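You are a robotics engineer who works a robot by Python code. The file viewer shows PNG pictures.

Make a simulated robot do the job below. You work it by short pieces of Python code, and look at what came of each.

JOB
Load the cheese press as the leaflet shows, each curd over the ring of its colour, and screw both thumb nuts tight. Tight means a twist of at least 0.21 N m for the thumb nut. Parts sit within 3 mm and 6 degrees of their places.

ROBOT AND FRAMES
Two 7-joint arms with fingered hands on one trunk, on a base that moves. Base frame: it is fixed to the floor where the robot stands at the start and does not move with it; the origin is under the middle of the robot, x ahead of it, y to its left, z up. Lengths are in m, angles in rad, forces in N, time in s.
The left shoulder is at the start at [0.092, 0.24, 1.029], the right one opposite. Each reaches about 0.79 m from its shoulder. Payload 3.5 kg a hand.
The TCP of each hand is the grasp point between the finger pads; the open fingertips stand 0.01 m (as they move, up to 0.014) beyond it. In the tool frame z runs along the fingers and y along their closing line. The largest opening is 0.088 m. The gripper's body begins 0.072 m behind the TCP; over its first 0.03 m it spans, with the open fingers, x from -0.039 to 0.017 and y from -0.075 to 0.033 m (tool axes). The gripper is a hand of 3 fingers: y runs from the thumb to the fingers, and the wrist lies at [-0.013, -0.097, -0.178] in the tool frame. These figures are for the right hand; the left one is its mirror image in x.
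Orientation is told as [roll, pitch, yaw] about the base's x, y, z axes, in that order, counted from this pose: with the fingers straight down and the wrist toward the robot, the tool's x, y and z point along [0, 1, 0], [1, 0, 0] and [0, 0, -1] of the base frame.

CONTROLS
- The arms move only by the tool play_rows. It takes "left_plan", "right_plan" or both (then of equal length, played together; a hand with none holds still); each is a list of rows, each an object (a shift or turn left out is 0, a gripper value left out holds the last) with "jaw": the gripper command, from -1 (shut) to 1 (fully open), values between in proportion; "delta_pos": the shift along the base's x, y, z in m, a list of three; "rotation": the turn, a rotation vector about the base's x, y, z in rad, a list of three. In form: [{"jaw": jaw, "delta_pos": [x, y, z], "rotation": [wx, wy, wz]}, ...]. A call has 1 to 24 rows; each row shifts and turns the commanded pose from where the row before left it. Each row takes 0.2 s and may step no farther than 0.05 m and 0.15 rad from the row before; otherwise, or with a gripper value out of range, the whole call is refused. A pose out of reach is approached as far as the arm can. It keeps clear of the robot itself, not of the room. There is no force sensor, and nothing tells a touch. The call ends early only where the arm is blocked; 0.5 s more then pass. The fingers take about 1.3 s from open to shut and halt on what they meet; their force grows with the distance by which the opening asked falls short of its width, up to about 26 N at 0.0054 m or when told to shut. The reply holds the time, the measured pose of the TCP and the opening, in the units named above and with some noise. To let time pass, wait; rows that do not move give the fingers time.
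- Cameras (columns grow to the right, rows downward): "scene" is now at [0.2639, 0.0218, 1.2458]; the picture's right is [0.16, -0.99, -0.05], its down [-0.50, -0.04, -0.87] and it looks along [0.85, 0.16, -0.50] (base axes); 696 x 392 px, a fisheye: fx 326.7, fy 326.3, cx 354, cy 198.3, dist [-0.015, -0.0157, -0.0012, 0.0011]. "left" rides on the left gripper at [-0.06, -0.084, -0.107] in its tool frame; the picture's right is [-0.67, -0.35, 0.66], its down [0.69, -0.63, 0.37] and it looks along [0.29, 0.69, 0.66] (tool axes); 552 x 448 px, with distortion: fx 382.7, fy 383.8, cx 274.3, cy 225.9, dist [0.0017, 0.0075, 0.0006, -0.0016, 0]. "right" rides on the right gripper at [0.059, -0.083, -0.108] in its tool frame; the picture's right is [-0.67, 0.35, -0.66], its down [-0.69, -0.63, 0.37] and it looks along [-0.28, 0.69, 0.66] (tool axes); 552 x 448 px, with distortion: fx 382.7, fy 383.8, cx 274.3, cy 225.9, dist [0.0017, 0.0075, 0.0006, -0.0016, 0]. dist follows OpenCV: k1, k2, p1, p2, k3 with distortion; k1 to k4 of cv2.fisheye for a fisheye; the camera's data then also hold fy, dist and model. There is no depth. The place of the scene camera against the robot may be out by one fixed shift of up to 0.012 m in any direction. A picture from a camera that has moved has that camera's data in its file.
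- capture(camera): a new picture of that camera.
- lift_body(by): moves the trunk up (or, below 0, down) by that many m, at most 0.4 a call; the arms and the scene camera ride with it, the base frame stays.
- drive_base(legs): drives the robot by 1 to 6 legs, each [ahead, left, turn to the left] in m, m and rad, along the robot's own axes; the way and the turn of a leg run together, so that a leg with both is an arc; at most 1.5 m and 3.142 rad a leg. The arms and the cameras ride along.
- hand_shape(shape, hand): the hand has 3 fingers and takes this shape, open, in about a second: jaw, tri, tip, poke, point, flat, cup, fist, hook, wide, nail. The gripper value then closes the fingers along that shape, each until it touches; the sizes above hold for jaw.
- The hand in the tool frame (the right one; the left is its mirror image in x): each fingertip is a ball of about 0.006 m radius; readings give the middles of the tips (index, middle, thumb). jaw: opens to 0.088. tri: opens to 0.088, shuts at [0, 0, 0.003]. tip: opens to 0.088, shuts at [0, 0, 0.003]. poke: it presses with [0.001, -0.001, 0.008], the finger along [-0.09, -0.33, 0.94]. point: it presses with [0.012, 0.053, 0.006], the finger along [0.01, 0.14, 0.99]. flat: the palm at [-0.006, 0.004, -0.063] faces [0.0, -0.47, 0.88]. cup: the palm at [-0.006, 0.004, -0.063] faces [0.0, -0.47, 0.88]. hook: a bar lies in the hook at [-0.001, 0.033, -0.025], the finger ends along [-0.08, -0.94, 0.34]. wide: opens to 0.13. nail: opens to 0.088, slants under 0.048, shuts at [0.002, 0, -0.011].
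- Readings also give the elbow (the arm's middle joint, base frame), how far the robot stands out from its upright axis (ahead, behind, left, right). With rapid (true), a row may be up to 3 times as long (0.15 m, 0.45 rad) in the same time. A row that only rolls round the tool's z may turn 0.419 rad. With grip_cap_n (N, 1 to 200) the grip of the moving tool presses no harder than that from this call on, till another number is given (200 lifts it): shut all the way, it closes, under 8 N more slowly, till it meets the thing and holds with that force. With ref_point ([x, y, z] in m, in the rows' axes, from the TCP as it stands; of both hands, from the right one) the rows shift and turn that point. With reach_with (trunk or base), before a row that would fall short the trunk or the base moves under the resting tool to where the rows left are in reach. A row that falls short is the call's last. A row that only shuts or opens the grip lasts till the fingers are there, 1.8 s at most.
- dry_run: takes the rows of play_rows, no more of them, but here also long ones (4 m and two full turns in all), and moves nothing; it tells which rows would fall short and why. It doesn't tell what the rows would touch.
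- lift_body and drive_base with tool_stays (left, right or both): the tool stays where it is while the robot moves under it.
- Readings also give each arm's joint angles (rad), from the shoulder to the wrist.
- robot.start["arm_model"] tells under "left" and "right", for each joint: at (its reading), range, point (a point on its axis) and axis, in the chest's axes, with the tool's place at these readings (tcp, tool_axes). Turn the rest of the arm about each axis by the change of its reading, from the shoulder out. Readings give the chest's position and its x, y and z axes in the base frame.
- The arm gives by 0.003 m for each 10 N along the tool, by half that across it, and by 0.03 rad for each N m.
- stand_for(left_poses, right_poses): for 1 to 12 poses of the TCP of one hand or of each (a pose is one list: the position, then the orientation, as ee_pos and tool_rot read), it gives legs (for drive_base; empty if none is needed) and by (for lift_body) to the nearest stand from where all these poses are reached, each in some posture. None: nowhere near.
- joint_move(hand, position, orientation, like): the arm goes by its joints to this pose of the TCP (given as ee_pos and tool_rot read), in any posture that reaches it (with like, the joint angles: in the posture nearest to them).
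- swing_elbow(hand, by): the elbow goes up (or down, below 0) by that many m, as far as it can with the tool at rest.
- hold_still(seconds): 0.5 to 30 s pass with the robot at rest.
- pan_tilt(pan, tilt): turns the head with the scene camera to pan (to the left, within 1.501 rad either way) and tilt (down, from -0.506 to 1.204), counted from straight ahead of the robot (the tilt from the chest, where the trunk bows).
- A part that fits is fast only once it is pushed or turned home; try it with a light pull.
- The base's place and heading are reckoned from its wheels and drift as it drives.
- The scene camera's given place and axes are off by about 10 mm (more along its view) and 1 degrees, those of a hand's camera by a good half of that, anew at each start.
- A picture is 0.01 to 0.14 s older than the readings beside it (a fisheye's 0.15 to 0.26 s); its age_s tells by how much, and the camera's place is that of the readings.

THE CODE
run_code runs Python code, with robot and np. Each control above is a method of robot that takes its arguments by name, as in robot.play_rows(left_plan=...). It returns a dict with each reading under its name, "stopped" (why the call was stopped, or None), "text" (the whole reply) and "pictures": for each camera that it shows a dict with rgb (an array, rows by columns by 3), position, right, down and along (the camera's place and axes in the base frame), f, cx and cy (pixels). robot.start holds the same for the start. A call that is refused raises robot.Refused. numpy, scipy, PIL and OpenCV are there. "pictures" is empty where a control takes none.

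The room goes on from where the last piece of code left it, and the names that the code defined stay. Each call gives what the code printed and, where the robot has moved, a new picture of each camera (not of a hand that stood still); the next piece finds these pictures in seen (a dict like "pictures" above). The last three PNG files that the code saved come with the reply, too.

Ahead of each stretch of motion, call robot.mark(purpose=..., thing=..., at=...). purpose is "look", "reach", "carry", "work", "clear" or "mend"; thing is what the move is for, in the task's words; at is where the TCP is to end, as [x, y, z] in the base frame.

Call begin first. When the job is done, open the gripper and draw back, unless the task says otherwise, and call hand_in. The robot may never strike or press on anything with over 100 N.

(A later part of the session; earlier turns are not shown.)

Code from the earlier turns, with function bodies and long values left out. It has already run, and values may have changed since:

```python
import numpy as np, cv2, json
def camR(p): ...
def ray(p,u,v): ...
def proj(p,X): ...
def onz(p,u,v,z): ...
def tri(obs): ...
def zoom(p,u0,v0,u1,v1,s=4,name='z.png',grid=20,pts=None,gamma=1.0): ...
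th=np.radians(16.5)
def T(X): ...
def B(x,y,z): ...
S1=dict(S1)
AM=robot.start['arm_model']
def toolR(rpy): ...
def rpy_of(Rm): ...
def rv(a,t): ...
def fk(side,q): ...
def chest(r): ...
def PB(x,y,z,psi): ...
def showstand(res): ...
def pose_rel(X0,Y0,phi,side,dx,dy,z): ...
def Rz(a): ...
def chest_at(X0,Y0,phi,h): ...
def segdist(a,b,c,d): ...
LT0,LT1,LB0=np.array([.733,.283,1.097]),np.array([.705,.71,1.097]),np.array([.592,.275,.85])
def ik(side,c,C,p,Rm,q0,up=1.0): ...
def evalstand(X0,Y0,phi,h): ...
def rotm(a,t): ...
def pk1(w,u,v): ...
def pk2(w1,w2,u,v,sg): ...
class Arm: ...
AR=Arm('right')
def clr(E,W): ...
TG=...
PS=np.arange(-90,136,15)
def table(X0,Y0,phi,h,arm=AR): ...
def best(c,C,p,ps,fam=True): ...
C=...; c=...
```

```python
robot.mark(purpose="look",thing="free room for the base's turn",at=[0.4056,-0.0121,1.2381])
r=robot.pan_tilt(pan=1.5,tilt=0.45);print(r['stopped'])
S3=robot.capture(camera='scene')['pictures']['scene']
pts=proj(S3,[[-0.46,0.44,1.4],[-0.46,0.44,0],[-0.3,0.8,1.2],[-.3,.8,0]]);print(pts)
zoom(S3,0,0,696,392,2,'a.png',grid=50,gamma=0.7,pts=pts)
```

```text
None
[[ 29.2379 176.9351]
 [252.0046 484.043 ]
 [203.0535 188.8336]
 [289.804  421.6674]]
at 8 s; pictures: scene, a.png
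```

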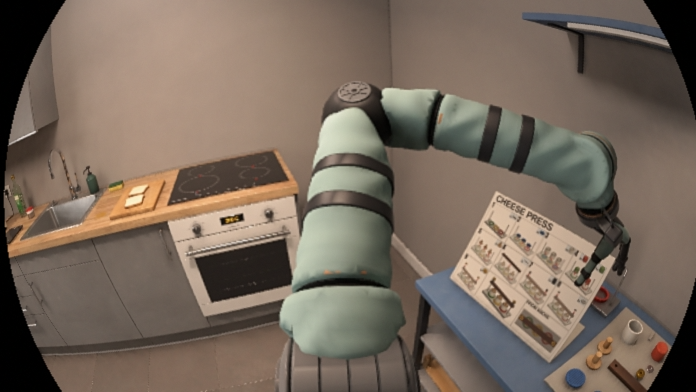

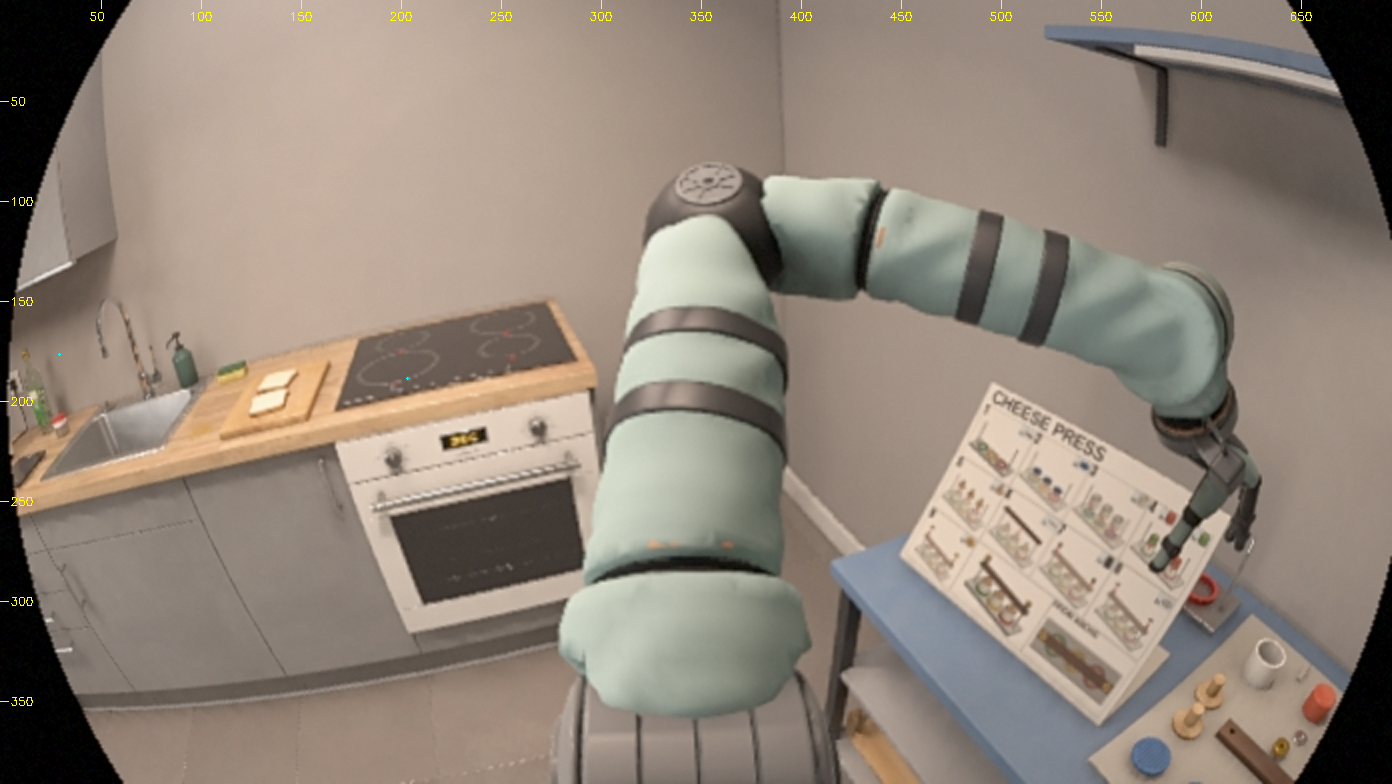

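```python
robot.mark(purpose="reach",thing="working stand at the cheese press",at=[0.012,0.66,1.238])
r=robot.drive_base(legs=[[0.2,0.2,1.571]]);print(r['text'])
r=robot.pan_tilt(pan=-1.3,tilt=0.75);print(r['robot x, y, heading'])
```

```text
time_s: 12.0
left_ee_pos: [-0.3722, 0.678, 1.1905]
left_tool_rot: [-0.001, -0.002, 1.573]
left_finger_gap: 0.0876
left_shape: jaw
left_fingertips: [[-0.0051, 0.0488, 0.0013], [0.009, 0.0495, 0.0032], [0.0005, -0.0499, 0.0021]]
left_joint angles: [-0.021, 2.082, 0.19, 2.061, 1.955, -1.03, 0.958]
left_elbow: [-0.4999, 0.317, 1.3968]
right_ee_pos: [0.0109, 0.6633, 1.239]
right_tool_rot: [-0.002, -0.004, 1.573]
right_finger_gap: 0.0877
right_shape: jaw
right_fingertips: [[0.0045, 0.0493, 0.002], [-0.0086, 0.05, 0.0033], [-0.0007, -0.051, 0.0004]]
right_joint angles: [2.25, 0.843, -1.574, 2.018, -2.065, 1.593, -1.948]
right_elbow: [0.308, 0.5191, 1.4695]
trunk travel left (down, up): [-0.324, 0.13]
robot x, y, heading: [-0.0029, 0.2565, 1.574]
stands out: [0.485, 0.252, 0.58, 0.363]
chest position: [-0.0006, 0.2447, 1.2489]
chest axes: [[-0.003, 0.9988, -0.0489], [-1.0, -0.0031, -0.0018], [-0.002, 0.0489, 0.9988]]
head pan, tilt: [1.499, 0.45]
cut short: leg 1
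[-0.0028, 0.2563, 1.572]
at 15 s; pictures: scene, right, left
```

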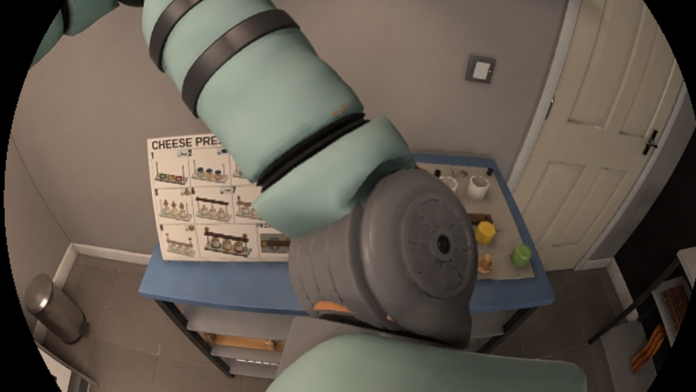

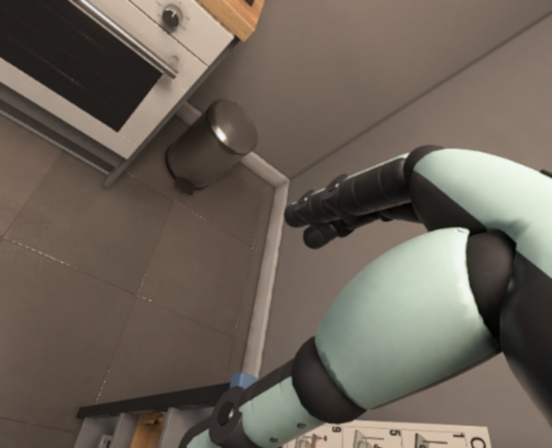

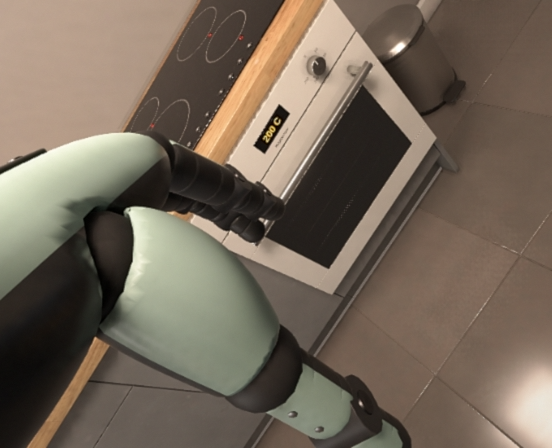

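```python
caps=[robot.capture(camera='scene')['pictures']['scene'] for i in range(6)]
S4=dict(caps[0]);S4['rgb']=np.mean([c['rgb'] for c in caps],0).astype(np.uint8)
zoom(S4,135,125,305,275,8,'a.png')
zoom(S3,440,180,630,370,7,'b.png')
for u,v,z in [(139,292,.85),(555,298,.85),(162,259,.85),(148,139,1.095),(495,160,.85)]:
    print((u,v),T(onz(S4,u,v,z)))
print(T([r['robot x, y, heading'][0],r['robot x, y, heading'][1],0]))
```

```text
(139, 292) [0.4744 0.7211 0.85  ]
(555, 298) [ 0.4714 -0.2537  0.85  ]
(162, 259) [0.5743 0.6896 0.85  ]
(148, 139) [0.7221 0.6971 1.095 ]
(495, 160) [ 1.0058 -0.2606  0.85  ]
[0.0701 0.2465 0.    ]
at 15 s; pictures: a.png, b.png
```

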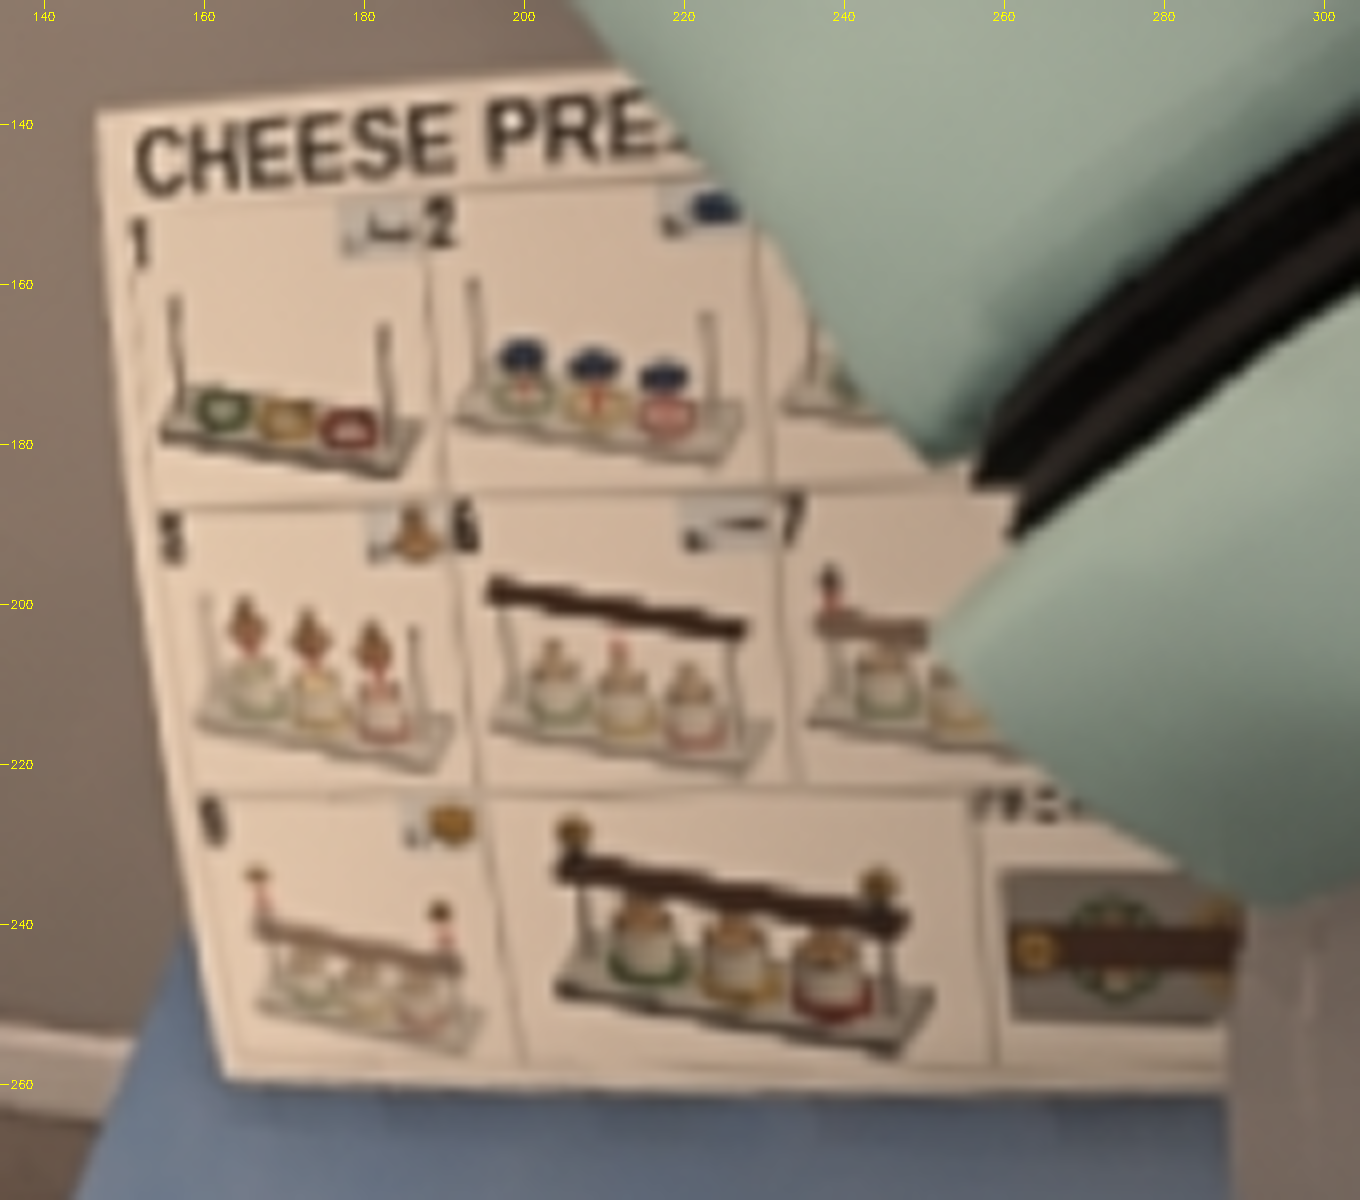

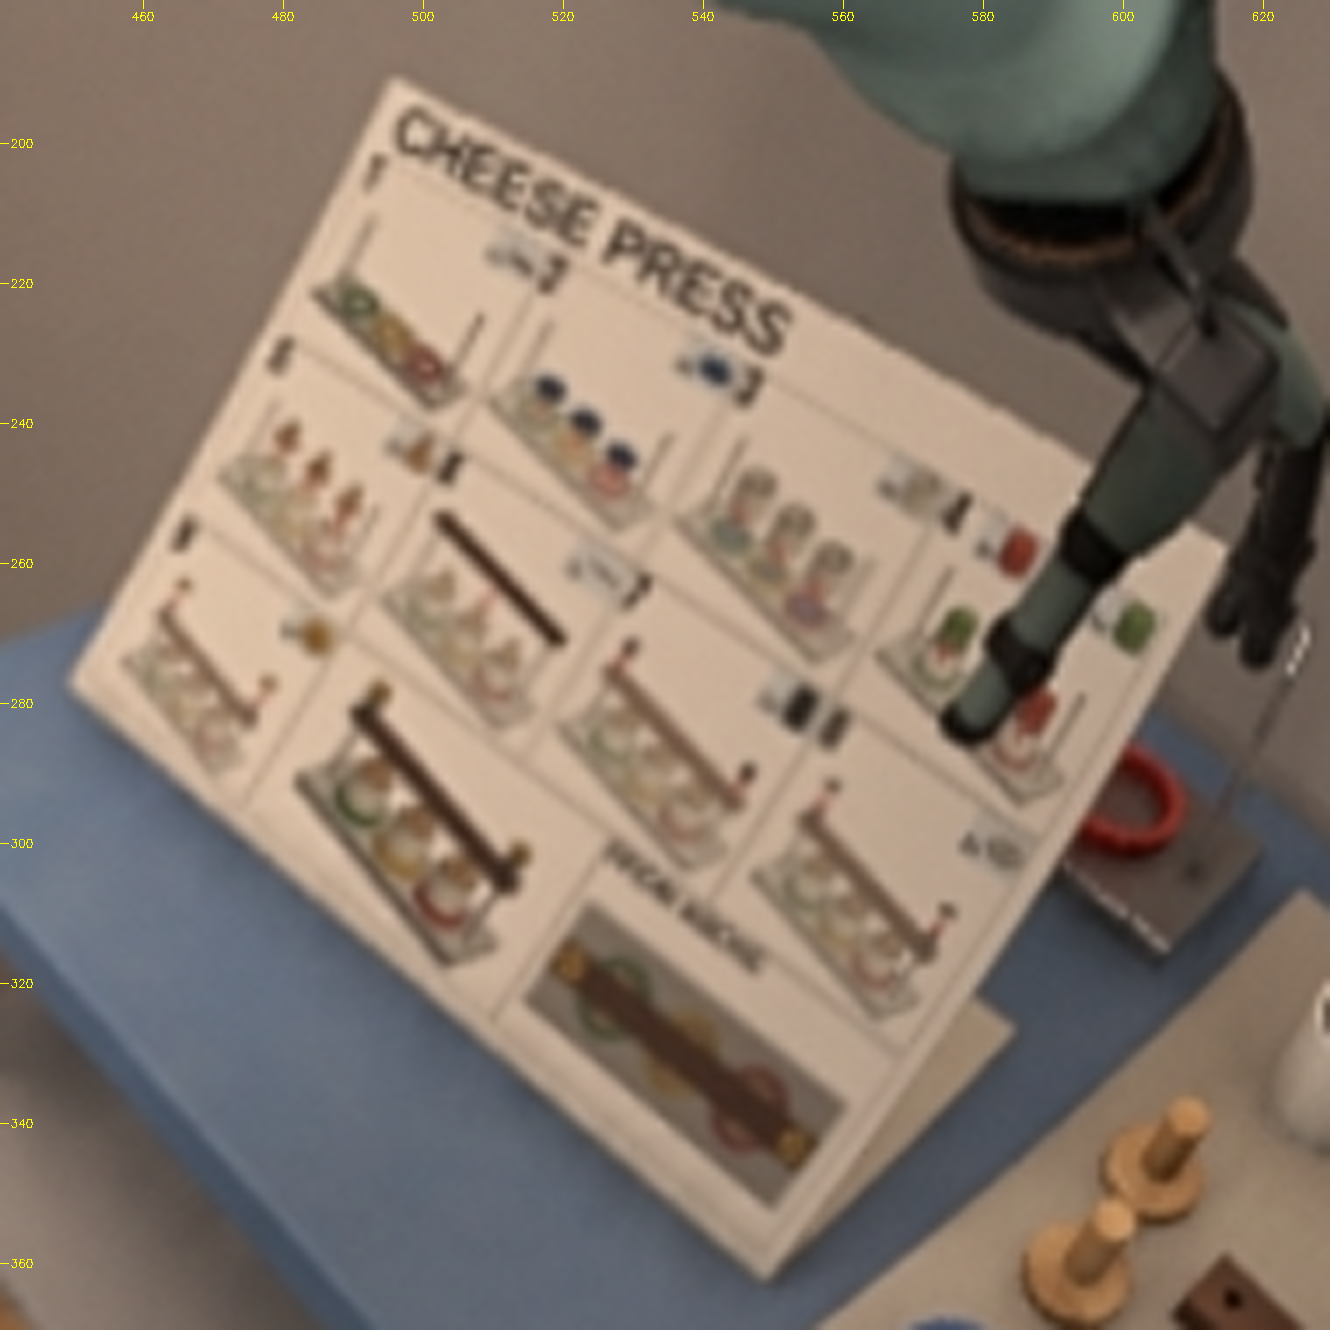

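```python
RT=Rz(-th)  # base -> table
def chestT(r):
    c,C=chest(r);return RT@c,RT@C
c,C=chest_at(.07,.2465,np.radians(73.6),.25)
q0=np.array(r['right_joint angles'])
for p,ps in(((0.47,-0.03,1.05),45),((0.6,0.1,1.15),30),((0.62,0.35,1.22),45)):
    b=best(c,C,p,ps);print(p,ps,np.round(b[:7],2),b[7:11])
    for s in np.linspace(0,1,9):
        pp,RR,pts,_=fk('right',q0+s*(b[:7]-q0));print('   ',np.round(c+C@pp,2),np.round((C@RR)[:,2],2),np.round(c+C@pts[3],2))
```

```text
(0.47, -0.03, 1.05) 45 [-0.39  1.89 -2.27  2.22  0.89  2.   -0.72] [0.2914 0.5723 0.0705 1.3849]
    [0.19 0.61 1.32] [ 0.02  0.06 -1.  ] [0.43 0.38 1.54]
    [0.26 0.53 1.18] [-0.35 -0.46 -0.82] [0.5  0.39 1.46]
    [0.27 0.43 1.12] [-0.74 -0.58 -0.35] [0.55 0.37 1.38]
    [0.27 0.35 1.11] [-0.96 -0.27  0.08] [0.58 0.32 1.32]
    [0.27 0.32 1.12] [-0.95  0.25  0.2 ] [0.6  0.25 1.28]
    [0.31 0.3  1.1 ] [-0.74  0.67 -0.03] [0.61 0.17 1.27]
    [0.36 0.25 1.05] [-0.46  0.77 -0.45] [0.6  0.11 1.29]
    [0.42 0.14 1.01] [-0.2   0.51 -0.84] [0.58 0.08 1.34]
    [ 0.47 -0.03  1.05] [-0.  0. -1.] [0.57 0.07 1.38]
Traceback (most recent call last):
  File "code22", line 8, in <module>
    b=best(c,C,p,ps);print(p,ps,np.round(b[:7],2),b[7:11])
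                                         ~^^^^
TypeError: 'NoneType' object is not subscriptable
at 15 s; pictures: none, as the robot has not moved
```

```python
c,C=chest_at(.22,.33,np.radians(73.6),.25)
for p,ps in(((0.80,0.35,1.2),30),((0.80,0.2,1.15),20),((0.78,0.45,1.2),45)):
    S,W=AR.all(c,C,np.array(p),toolR([0,0,np.radians(ps)]),n=30)
    S=S[(S[:,4]+S[:,6]>-1)&(S[:,1]>0.5)&(S[:,2]<0.3)&(S[:,7]>0.2)]
    print(p,ps);print(np.round(S[:,:11],2))
```

```text
(0.8, 0.35, 1.2) 30
[]
(0.8, 0.2, 1.15) 20
[]
(0.78, 0.45, 1.2) 45
[]
at 15 s; pictures: none, as the robot has not moved
```

```python
c,C=chestT(r)
def sols(c,C,p,ps,n=40,mg=0.2):
    S,W=AR.all(c,C,np.array(p),toolR([0,0,np.radians(ps)]),n=n)
    return S[(S[:,4]+S[:,6]>-1.5)&(S[:,1]>0.5)&(S[:,2]<0.3)&(S[:,7]>mg)]
for p,ps in(((0.72,0.35,1.18),30),((0.62,0.55,1.2),50),((0.7,0.1,1.12),20)):
    print(p,ps);print(np.round(sols(c,C,p,ps,n=25)[:,:11],2))
```

```text
(0.72, 0.35, 1.18) 30
[]
(0.62, 0.55, 1.2) 50
[[ 0.74  1.71 -0.37  1.93  1.82 -1.66  1.44  0.58  0.61  0.19  1.31]
 [ 0.91  1.77 -0.6   1.94  1.82 -1.57  1.42  0.57  0.6   0.19  1.33]
 [ 1.08  1.8  -0.8   1.95  1.82 -1.52  1.41  0.56  0.6   0.18  1.34]
 [ 1.25  1.82 -0.99  1.96  1.81 -1.48  1.4   0.55  0.6   0.18  1.35]
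 [ 1.42  1.83 -1.18  1.97  1.81 -1.46  1.4   0.55  0.6   0.18  1.35]
 [ 1.59  1.84 -1.37  1.97  1.8  -1.43  1.39  0.54  0.6   0.18  1.36]
 [ 1.77  1.84 -1.56  1.97  1.79 -1.41  1.39  0.54  0.59  0.18  1.36]
 [ 1.94  1.84 -1.74  1.97  1.78 -1.39  1.38  0.54  0.59  0.18  1.37]
 [ 2.11  1.83 -1.93  1.97  1.77 -1.37  1.38  0.55  0.59  0.18  1.37]
 [ 2.28  1.82 -2.12  1.96  1.76 -1.35  1.38  0.45  0.59  0.18  1.38]
 [ 2.45  1.81 -2.31  1.95  1.76 -1.32  1.37  0.25  0.59  0.18  1.38]]
(0.7, 0.1, 1.12) 20
[]
at 15 s; pictures: none, as the robot has not moved
```

```python
def leafdist(P):
    # distance of points to the leaflet sheet
    o=LB0;u=LT0-LB0;v=LT1-LT0
    a=np.clip((P-o)@u/(u@u),0,1);b=np.clip((P-o)@v/(v@v),0,1)
    return np.linalg.norm(P-(o+a[...,None]*u+b[...,None]*v),axis=-1)
def pathinfo(c,C,q0,q1,show=False):
    Ps=[];hs=[]
    for s in np.linspace(0,1,21):
        pp,RR,pts,_=fk('right',q0+s*(q1-q0));p=c+C@pp;R_=C@RR;Ps.append(p)
        hs.append([p,p+R_@[0,.06,0],p+R_@[0,-.06,0],p+R_@[.059,-.083,-.108],c+C@pts[5],c+C@(pts[5]+pts[3])/2])
        if show and int(round(s*20))%2==0: print('   ',np.round(p,2),np.round(R_[:,2],2),np.round(c+C@pts[3],2))
    Ps=np.array(Ps);hs=np.array(hs);u=Ps[-1]-Ps[0];t=np.clip((Ps-Ps[0])@u/(u@u),0,1)
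    return np.linalg.norm(Ps-Ps[0]-t[:,None]*u,axis=1).max(),leafdist(hs).min(),hs[...,2].min(),np.linalg.norm(hs[...,:2]-c[:2],axis=-1).min()
for p,ps in(((0.62,0.55,1.2),50),((0.7,0.45,1.2),40),((0.75,0.3,1.17),40),((0.7,0.05,1.05),30),((0.6,0.0,1.03),45)):
    print(p,ps)
    for s in sols(c,C,p,ps,n=16,mg=0.15): print('  ',np.round(s[:8],2),np.round(pathinfo(c,C,q0,s[:7]),2))
```

```text
(0.62, 0.55, 1.2) 50
   [ 0.77  1.73 -0.42  1.94  1.82 -1.63  1.43  0.58] [0.25 0.12 1.2  0.32]
   [ 1.04  1.8  -0.76  1.95  1.82 -1.52  1.41  0.56] [0.24 0.12 1.2  0.32]
   [ 1.32  1.83 -1.07  1.96  1.81 -1.47  1.4   0.55] [0.23 0.12 1.2  0.32]
   [ 1.59  1.84 -1.37  1.97  1.8  -1.43  1.39  0.54] [0.23 0.12 1.2  0.32]
   [ 1.87  1.84 -1.67  1.97  1.78 -1.4   1.39  0.54] [0.23 0.12 1.2  0.32]
   [ 2.14  1.83 -1.97  1.97  1.77 -1.37  1.38  0.55] [0.23 0.12 1.2  0.32]
   [ 2.42  1.81 -2.27  1.96  1.76 -1.32  1.37  0.29] [0.24 0.12 1.2  0.32]
(0.7, 0.45, 1.2) 40
   [ 0.5   2.32 -0.66  1.92  1.98 -0.91  1.06  0.24] [0.2  0.11 1.2  0.32]
   [ 0.77  2.22 -0.81  1.93  1.92 -1.08  1.14  0.34] [0.22 0.11 1.2  0.32]
   [ 1.04  2.17 -1.01  1.94  1.88 -1.19  1.18  0.4 ] [0.23 0.11 1.2  0.32]
   [ 1.32  2.14 -1.23  1.95  1.85 -1.28  1.2   0.42] [0.24 0.11 1.2  0.32]
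   [ 1.59  2.13 -1.46  1.96  1.82 -1.35  1.22  0.44] [0.26 0.11 1.2  0.32]
   [ 1.87  2.13 -1.69  1.96  1.8  -1.42  1.24  0.44] [0.27 0.11 1.2  0.32]
   [ 2.14  2.14 -1.92  1.95  1.78 -1.5   1.25  0.42] [0.29 0.11 1.2  0.32]
   [ 2.42  2.17 -2.14  1.94  1.76 -1.58  1.27  0.39] [0.32 0.11 1.2  0.32]
   [ 2.69  2.23 -2.34  1.93  1.74 -1.7   1.29  0.22] [0.35 0.11 1.2  0.32]
(0.75, 0.3, 1.17) 40
(0.7, 0.05, 1.05) 30
   [-0.88  2.36 -1.43  1.96  1.36  1.46  0.43  0.2 ] [0.16 0.06 0.93 0.28]
   [-0.6   2.36 -1.6   1.96  1.33  1.32  0.46  0.21] [0.17 0.05 0.93 0.29]
   [-0.33  2.37 -1.76  1.96  1.3   1.17  0.5   0.2 ] [0.17 0.04 0.93 0.3 ]
   [-0.05  2.4  -1.92  1.96  1.25  1.01  0.55  0.16] [0.18 0.03 0.93 0.32]
(0.6, 0.0, 1.03) 45
   [-0.88  2.14 -1.6   2.04  1.04  1.83 -0.19  0.27] [0.14 0.11 0.93 0.24]
   [-0.6   2.15 -1.83  2.04  1.03  1.75 -0.15  0.41] [0.14 0.1  0.92 0.24]
   [-0.33  2.18 -2.06  2.03  1.01  1.65 -0.11  0.39] [0.15 0.1  0.92 0.25]
   [-0.05  2.23 -2.26  2.02  0.99  1.53 -0.05  0.3 ] [0.15 0.1  0.92 0.26]
at 15 s; pictures: none, as the robot has not moved
```

```python
c,C=chest_at(.07,.2465,np.radians(73.6),.28)
res=[]
for x in(0.5,0.56,0.62):
  for y in(-0.08,0.0,0.06):
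    for z in(1.02,1.08):
      for ps in(45,60,75,90):
        for s in sols(c,C,(x,y,z),ps,n=16,mg=0.3):
            pi=pathinfo(c,C,q0,s[:7]);res.append([x,y,z,ps,*s[:8],*pi])
res=np.array(res);k=(res[:,13]>0.09)&(res[:,12]<0.19)&(res[:,14]>res[:,2]-0.055)
print(len(res),k.sum());K=res[k];print(np.round(K[np.argsort(-K[:,15])][:20],2))
```

```text
139 40
[[ 0.56  0.06  1.02 90.    0.22  2.12 -2.2   1.98  0.75  1.13 -0.32  0.36  0.13  0.14  0.98  0.3 ]
 [ 0.62  0.06  1.02 90.   -0.05  2.06 -1.89  1.78  0.7   1.22 -0.16  0.51  0.15  0.1   0.97  0.3 ]
 [ 0.62  0.06  1.02 90.   -0.6   2.05 -1.4   1.78  0.78  1.3  -0.22  0.51  0.15  0.11  0.97  0.3 ]
 [ 0.62  0.06  1.02 90.   -0.33  2.05 -1.65  1.78  0.74  1.26 -0.19  0.51  0.15  0.1   0.97  0.3 ]
 [ 0.62  0.06  1.02 75.    0.22  2.1  -2.16  1.86  0.89  1.12 -0.09  0.41  0.15  0.1   0.98  0.3 ]
 [ 0.62  0.06  1.02 75.   -0.05  2.08 -1.92  1.87  0.93  1.18 -0.13  0.49  0.15  0.11  0.97  0.3 ]
 [ 0.62  0.06  1.02 75.   -0.33  2.07 -1.68  1.87  0.97  1.23 -0.16  0.5   0.14  0.11  0.97  0.3 ]
 [ 0.62  0.06  1.02 60.    0.22  2.12 -2.17  1.96  1.14  1.06 -0.07  0.4   0.15  0.1   0.98  0.3 ]
 [ 0.62  0.06  1.02 75.   -0.6   2.07 -1.44  1.87  1.    1.27 -0.18  0.5   0.14  0.12  0.97  0.3 ]
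 [ 0.62  0.06  1.02 60.   -0.05  2.1  -1.93  1.97  1.18  1.13 -0.1   0.47  0.14  0.11  0.98  0.3 ]
 [ 0.56  0.06  1.02 90.   -0.05  2.09 -1.97  1.99  0.79  1.19 -0.38  0.47  0.13  0.14  0.98  0.29]
 [ 0.62  0.06  1.02 60.   -0.33  2.09 -1.69  1.97  1.21  1.19 -0.13  0.48  0.14  0.11  0.97  0.29]
 [ 0.56  0.06  1.02 75.    0.22  2.12 -2.25  2.05  0.97  1.14 -0.33  0.32  0.13  0.15  0.98  0.29]
 [ 0.62  0.06  1.02 60.   -0.6   2.09 -1.45  1.97  1.24  1.24 -0.15  0.48  0.14  0.11  0.98  0.28]
 [ 0.56  0.06  1.02 90.   -0.33  2.08 -1.72  1.99  0.83  1.24 -0.41  0.49  0.13  0.15  0.98  0.28]
 [ 0.62  0.06  1.02 45.   -0.33  2.11 -1.68  2.08  1.46  1.15 -0.1   0.44  0.14  0.09  0.98  0.28]
 [ 0.56  0.06  1.02 90.   -0.6   2.08 -1.48  1.99  0.87  1.29 -0.45  0.49  0.12  0.15  0.98  0.28]
 [ 0.56  0.06  1.02 75.   -0.05  2.09 -2.01  2.07  1.01  1.21 -0.37  0.45  0.12  0.16  0.98  0.27]
 [ 0.62  0.06  1.02 45.   -0.6   2.11 -1.44  2.08  1.48  1.21 -0.11  0.44  0.14  0.09  0.98  0.27]
 [ 0.56  0.06  1.02 75.   -0.33  2.08 -1.76  2.07  1.04  1.26 -0.4   0.44  0.12  0.16  0.98  0.27]]
at 15 s; pictures: none, as the robot has not moved
```

```python
LOG=[]
def st(r):
    global last
    last=r;LOG.append({k:v for k,v in r.items() if k not in('pictures','text')})
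    p=T(r['right_ee_pos']);o=np.array(r['right_tool_rot']);E=T(r['right_elbow']);W=p+RT@toolR(o)@AR.w
    print('t',r['time_s'],'stop',r['stopped'],'TCP',p,'rp',o[:2],'psi %.1f'%np.degrees(o[2]-th),'gap',r['right_finger_gap'],'q',r['right_joint angles'],'E',np.round(E,3),'clr %.3f'%clr(E[None],W)[0])
    extra=r['text'].split('head pan, tilt')[-1].split('\n')[1:]
    if extra: print('   ',extra)
    return r
tp=(0.54,0.03,1.03);S=sols(c,C,tp,80,n=30,mg=0.3);s=S[np.argmin(abs(S[:,0]+0.1))];print(s,pathinfo(c,C,q0,s[:7],True))
robot.mark(purpose="reach",thing="drainage mat",at=list(map(float,B(*tp))))
st(robot.lift_body(by=0.08))
P=PB(*tp,80)
st(robot.joint_move(hand='right',position=P[:3],orientation=P[3:],like=[float(x) for x in s[:7]]));print(last['text'])
```

```text
[0.19 0.6  1.36] [ 0.03  0.1  -0.99] [0.42 0.36 1.58]
    [0.24 0.56 1.27] [-0.3  -0.26 -0.92] [0.48 0.37 1.52]
    [0.26 0.51 1.21] [-0.64 -0.41 -0.65] [0.53 0.36 1.47]
    [0.28 0.46 1.17] [-0.9  -0.3  -0.32] [0.56 0.33 1.42]
    [0.29 0.42 1.14] [-1.   0.  -0.1] [0.59 0.28 1.38]
    [0.31 0.39 1.12] [-0.93  0.37 -0.06] [0.6  0.23 1.35]
    [0.34 0.36 1.09] [-0.74  0.64 -0.21] [0.6  0.18 1.35]
    [0.39 0.32 1.06] [-0.5   0.73 -0.47] [0.6  0.13 1.36]
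    [0.44 0.25 1.02] [-0.28  0.61 -0.74] [0.59 0.1  1.38]
    [0.49 0.15 1.01] [-0.11  0.34 -0.93] [0.58 0.08 1.42]
    [0.54 0.03 1.03] [-0.  0. -1.] [0.56 0.08 1.45]
[-0.1577  2.0621 -2.0343  2.0357  0.8781  1.3602 -0.4882  0.4776  0.5614  0.0775  1.4544  0.0253 -0.5191  0.1208  0.3577] (np.float64(0.1260666769933614), np.float64(0.1574777726537749), np.float64(0.9805021734206294), np.float64(0.26374522373646947))
t 16.4 stop None TCP [0.1998 0.6325 1.3178] rp [-0.002 -0.002] psi 73.6 gap 0.0877 q [2.239, 0.82, -1.639, 1.977, -2.023, 1.513, -1.943] E [0.431 0.399 1.558] clr 0.547
t 20.9 stop None TCP [0.5393 0.0308 1.03  ] rp [0.    0.001] psi 80.0 gap 0.0877 q [-0.171, 2.018, -2.065, 2.011, 0.841, 1.485, -0.567] E [0.571 0.099 1.441] clr 0.394
time_s: 20.9
left_ee_pos: [-0.3715, 0.6758, 1.2719]
left_tool_rot: [0.001, -0.003, 1.573]
left_finger_gap: 0.0876
left_shape: jaw
left_fingertips: [[-0.0051, 0.0488, 0.0013], [0.009, 0.0495, 0.0032], [0.0005, -0.0499, 0.0021]]
left_joint angles: [-0.154, 2.267, 0.152, 2.009, 2.028, -0.799, 0.834]
left_elbow: [-0.4689, 0.3133, 1.5215]
right_ee_pos: [0.5083, 0.1827, 1.03]
right_tool_rot: [0.0, 0.001, 1.685]
right_finger_gap: 0.0877
right_shape: jaw
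right_fingertips: [[0.0045, 0.0493, 0.002], [-0.0086, 0.05, 0.0033], [-0.0007, -0.051, 0.0004]]
right_joint angles: [-0.171, 2.018, -2.065, 2.011, 0.841, 1.485, -0.567]
right_elbow: [0.519, 0.257, 1.4407]
trunk travel left (down, up): [-0.404, 0.05]
robot x, y, heading: [-0.0028, 0.2563, 1.572]
stands out: [0.483, 0.252, 0.545, 0.599]
chest position: [0.001, 0.2295, 1.3288]
chest axes: [[-0.0022, 1.0, -0.0078], [-1.0, -0.0022, 0.0005], [0.0005, 0.0078, 1.0]]
head pan, tilt: [-1.302, 0.75]
at 21 s; pictures: scene, right, left
```

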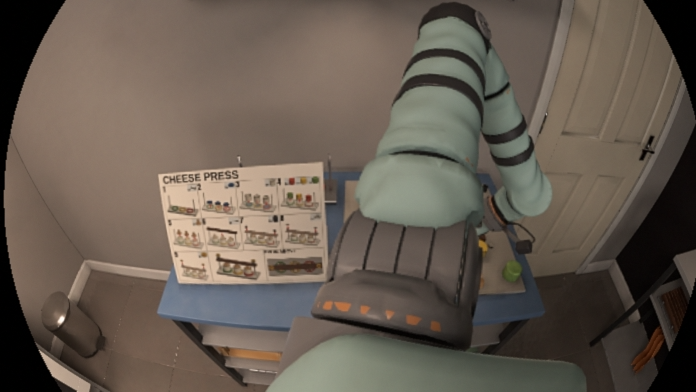

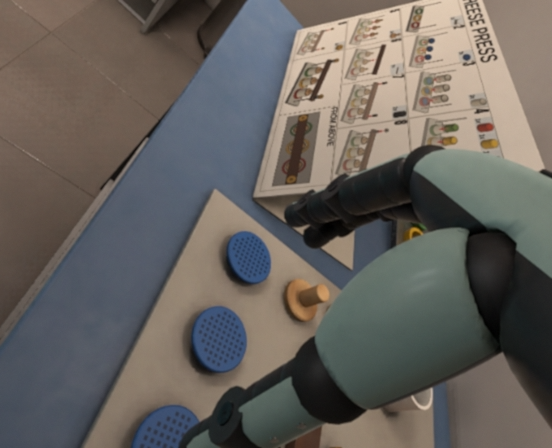

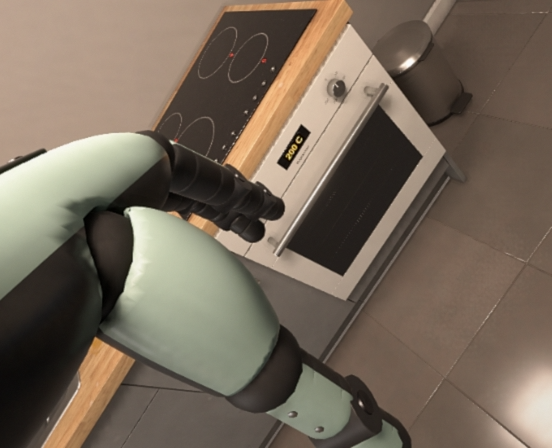

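```python
def cap(cam='right',n=4):
    cs=[robot.capture(camera=cam) for i in range(n)];ps=[c['pictures'][cam] for c in cs]
    p=dict(ps[-1]);p['rgb']=np.mean([q['rgb'] for q in ps],0).round().astype(np.uint8)
    for k in('position','right','down','along'): p[k]=np.mean([q[k] for q in ps],0)
    U,_,V=np.linalg.svd(camR(p));M=U@V;p['right'],p['down'],p['along']=M.T
    if 'right_ee_pos' in cs[0]:
        p['tcp']=np.mean([c['right_ee_pos'] for c in cs],0);p['rpy']=np.mean([c['right_tool_rot'] for c in cs],0)
        p['tips']=np.array(cs[-1]['right_fingertips']);p['gap']=cs[-1]['right_finger_gap']
    p['raw']=[(q['position'],q['along']) for q in ps]
    return p
S5=cap('scene');R2=cap()
print(R2.keys(),R2['raw'])
zoom(S5,150,145,350,295,7,'a.png')
zoom(R2,240,0,552,230,4,'b.png')
robot.mark(purpose="reach",thing="drainage mat",at=list(map(float,B(0.69,0.114,1.03))))
st(robot.drive_base(legs=[[0.1227,-0.12,0]]));print(last['text'])
```

```text
dict_keys(['position', 'right', 'down', 'along', 'f', 'cx', 'cy', 'fy', 'dist', 'model', 'age_s', 'rgb', 'raw']) [(array([0.4584, 0.093 , 1.139 ]), array([ 0.2032,  0.723 , -0.6604])), (array([0.4584, 0.093 , 1.139 ]), array([ 0.2032,  0.723 , -0.6604])), (array([0.4584, 0.093 , 1.139 ]), array([ 0.2032,  0.723 , -0.6604])), (array([0.4584, 0.093 , 1.139 ]), array([ 0.2032,  0.723 , -0.6604]))]
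t 22.9 stop None TCP [0.6952 0.1176 1.0282] rp [0.002 0.001] psi 80.2 gap 0.0877 q [-0.171, 2.018, -2.063, 2.011, 0.841, 1.485, -0.565] E [0.729 0.185 1.44 ] clr 0.280
time_s: 22.9
left_ee_pos: [-0.2471, 0.8012, 1.2714]
left_tool_rot: [0.002, -0.002, 1.575]
left_finger_gap: 0.0876
left_shape: jaw
left_fingertips: [[-0.0051, 0.0488, 0.0013], [0.009, 0.0495, 0.0032], [0.0005, -0.0499, 0.0021]]
left_joint angles: [-0.155, 2.269, 0.152, 2.009, 2.028, -0.799, 0.834]
left_elbow: [-0.3482, 0.4362, 1.5226]
right_ee_pos: [0.6332, 0.3102, 1.0282]
right_tool_rot: [0.002, 0.001, 1.687]
right_finger_gap: 0.0877
right_shape: jaw
right_fingertips: [[0.0045, 0.0493, 0.002], [-0.0086, 0.05, 0.0033], [-0.0007, -0.051, 0.0004]]
right_joint angles: [-0.171, 2.018, -2.063, 2.011, 0.841, 1.485, -0.565]
right_elbow: [0.6461, 0.3839, 1.4397]
trunk travel left (down, up): [-0.403, 0.051]
robot x, y, heading: [0.1242, 0.3845, 1.576]
stands out: [0.485, 0.248, 0.543, 0.601]
chest position: [0.1254, 0.3565, 1.3296]
chest axes: [[-0.0043, 0.9999, -0.0091], [-1.0, -0.0043, 0.0019], [0.0019, 0.0092, 1.0]]
head pan, tilt: [-1.302, 0.75]
at 23 s; pictures: scene, right, left, a.png, b.png
```

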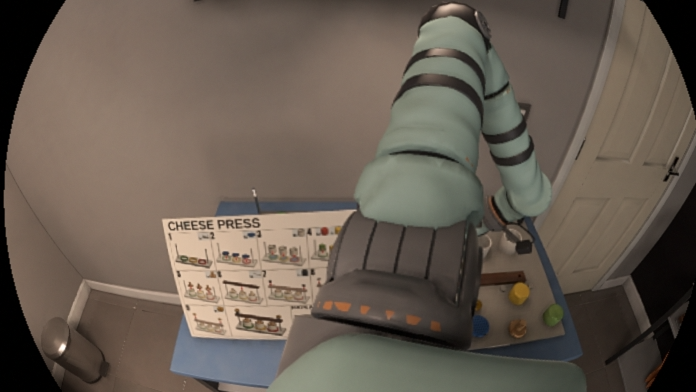

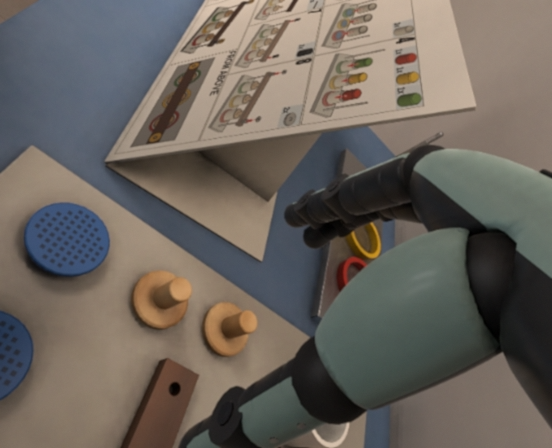

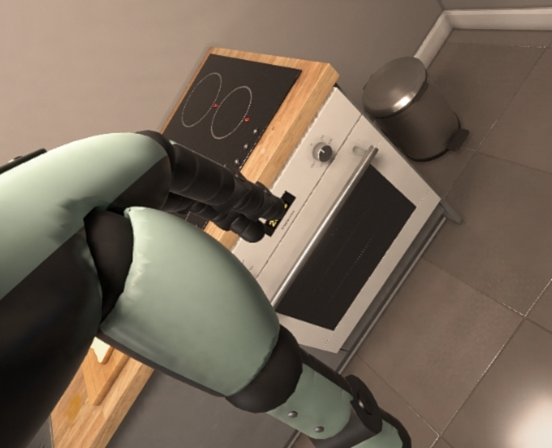

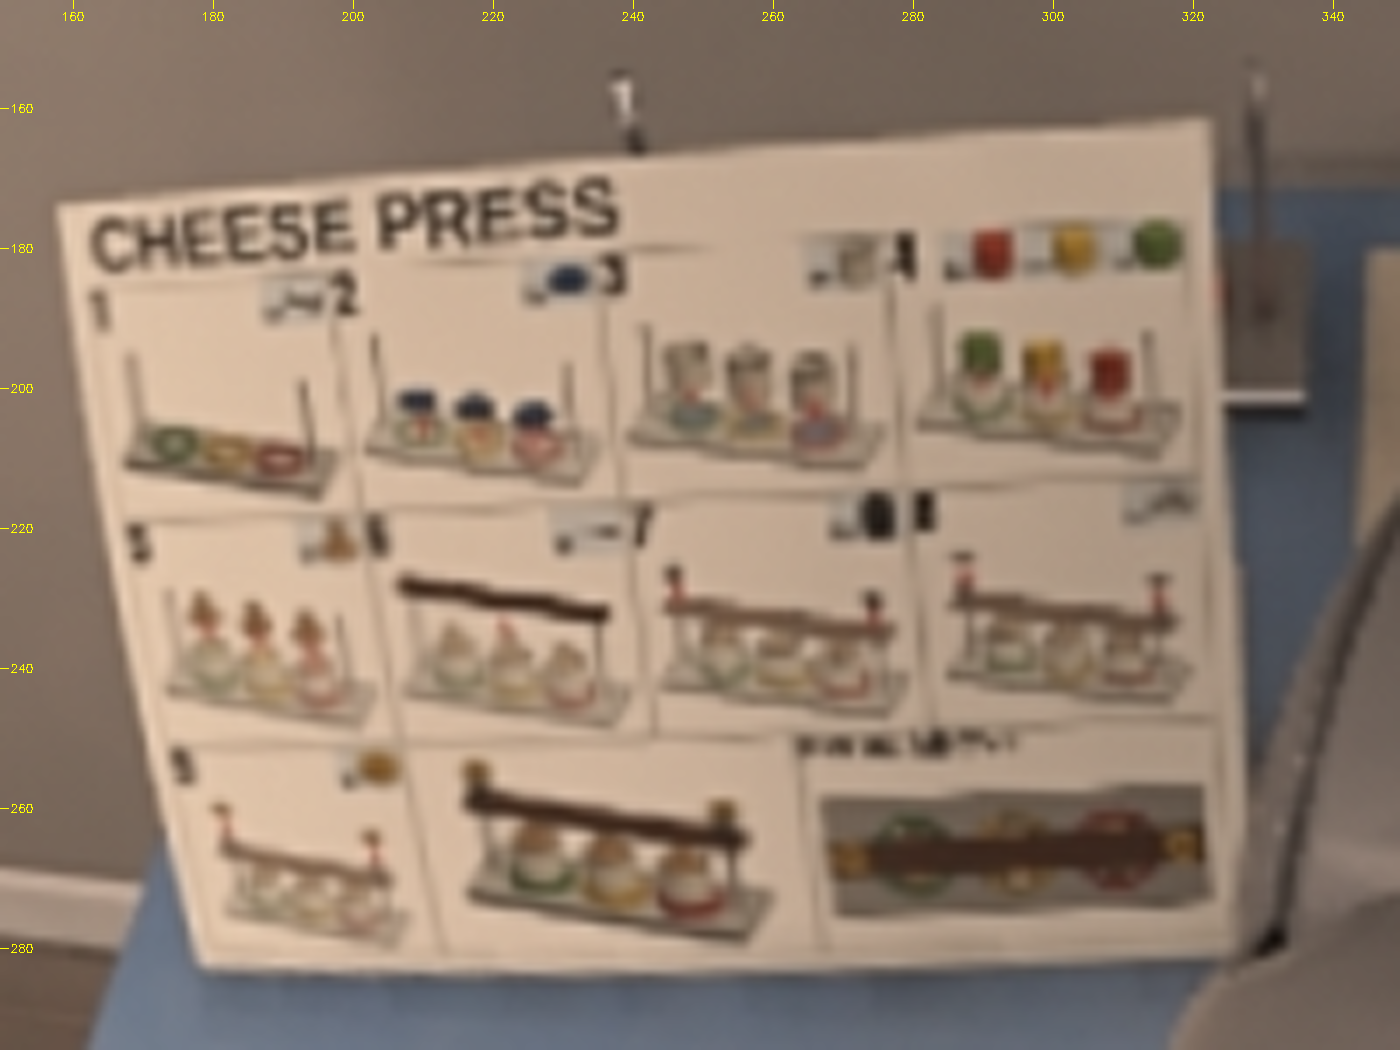

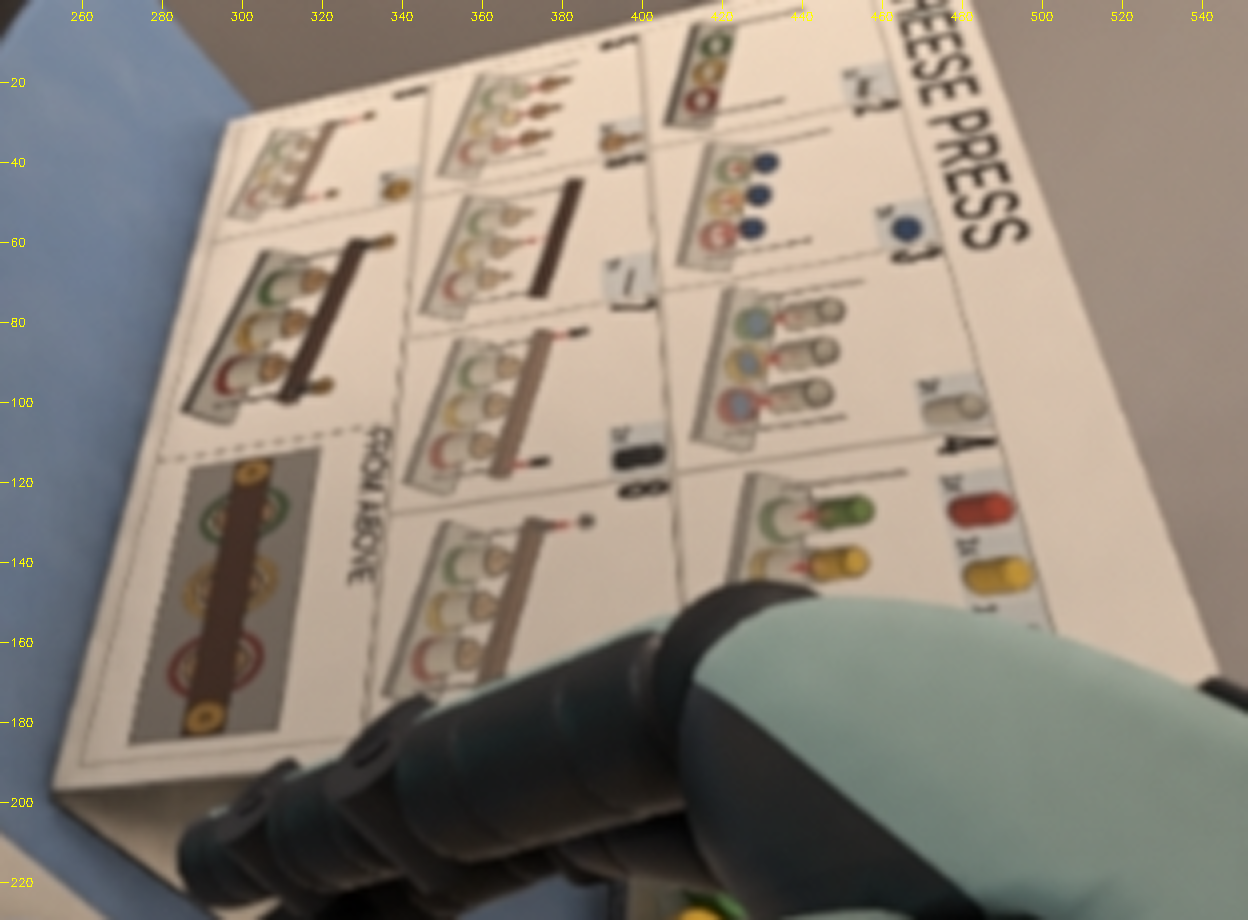

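```python
V={}
def grab(name,n=3):
    p=cap('right',n);p['tcp']=np.array(last['right_ee_pos']);p['rpy']=np.array(last['right_tool_rot']);p['tips']=np.array(last['right_fingertips']);p['gap']=last['right_finger_gap']
    V[name]=p;return p
a=robot.capture(camera='right');b=robot.capture(camera='right')
print(a.keys(),np.abs(a['pictures']['right']['rgb'].astype(int)-b['pictures']['right']['rgb']).mean())
R3=grab('R3')
Rt=toolR(R3['rpy']);print(Rt.T@(R3['position']-R3['tcp']),Rt.T@camR(R3))
tips=R3['tcp']+R3['tips']@Rt.T
q=proj(R3,tips);print(q)
zoom(R3,260,180,360,270,10,'a.png',grid=10,pts=q,gamma=0.6)
zoom(R3,0,170,290,448,4,'b.png')
```

```text
dict_keys(['stopped', 'text', 'taken', 'pictures']) 1.353391617063492
[ 0.0604 -0.0824 -0.1094] [[-0.6703 -0.6844 -0.2869]
 [ 0.347  -0.6308  0.694 ]
 [-0.656   0.3656  0.6603]]
[[295.5825 217.1816]
 [311.7939 235.9779]
 [204.7682 439.8411]]
at 23 s; pictures: a.png, b.png
```

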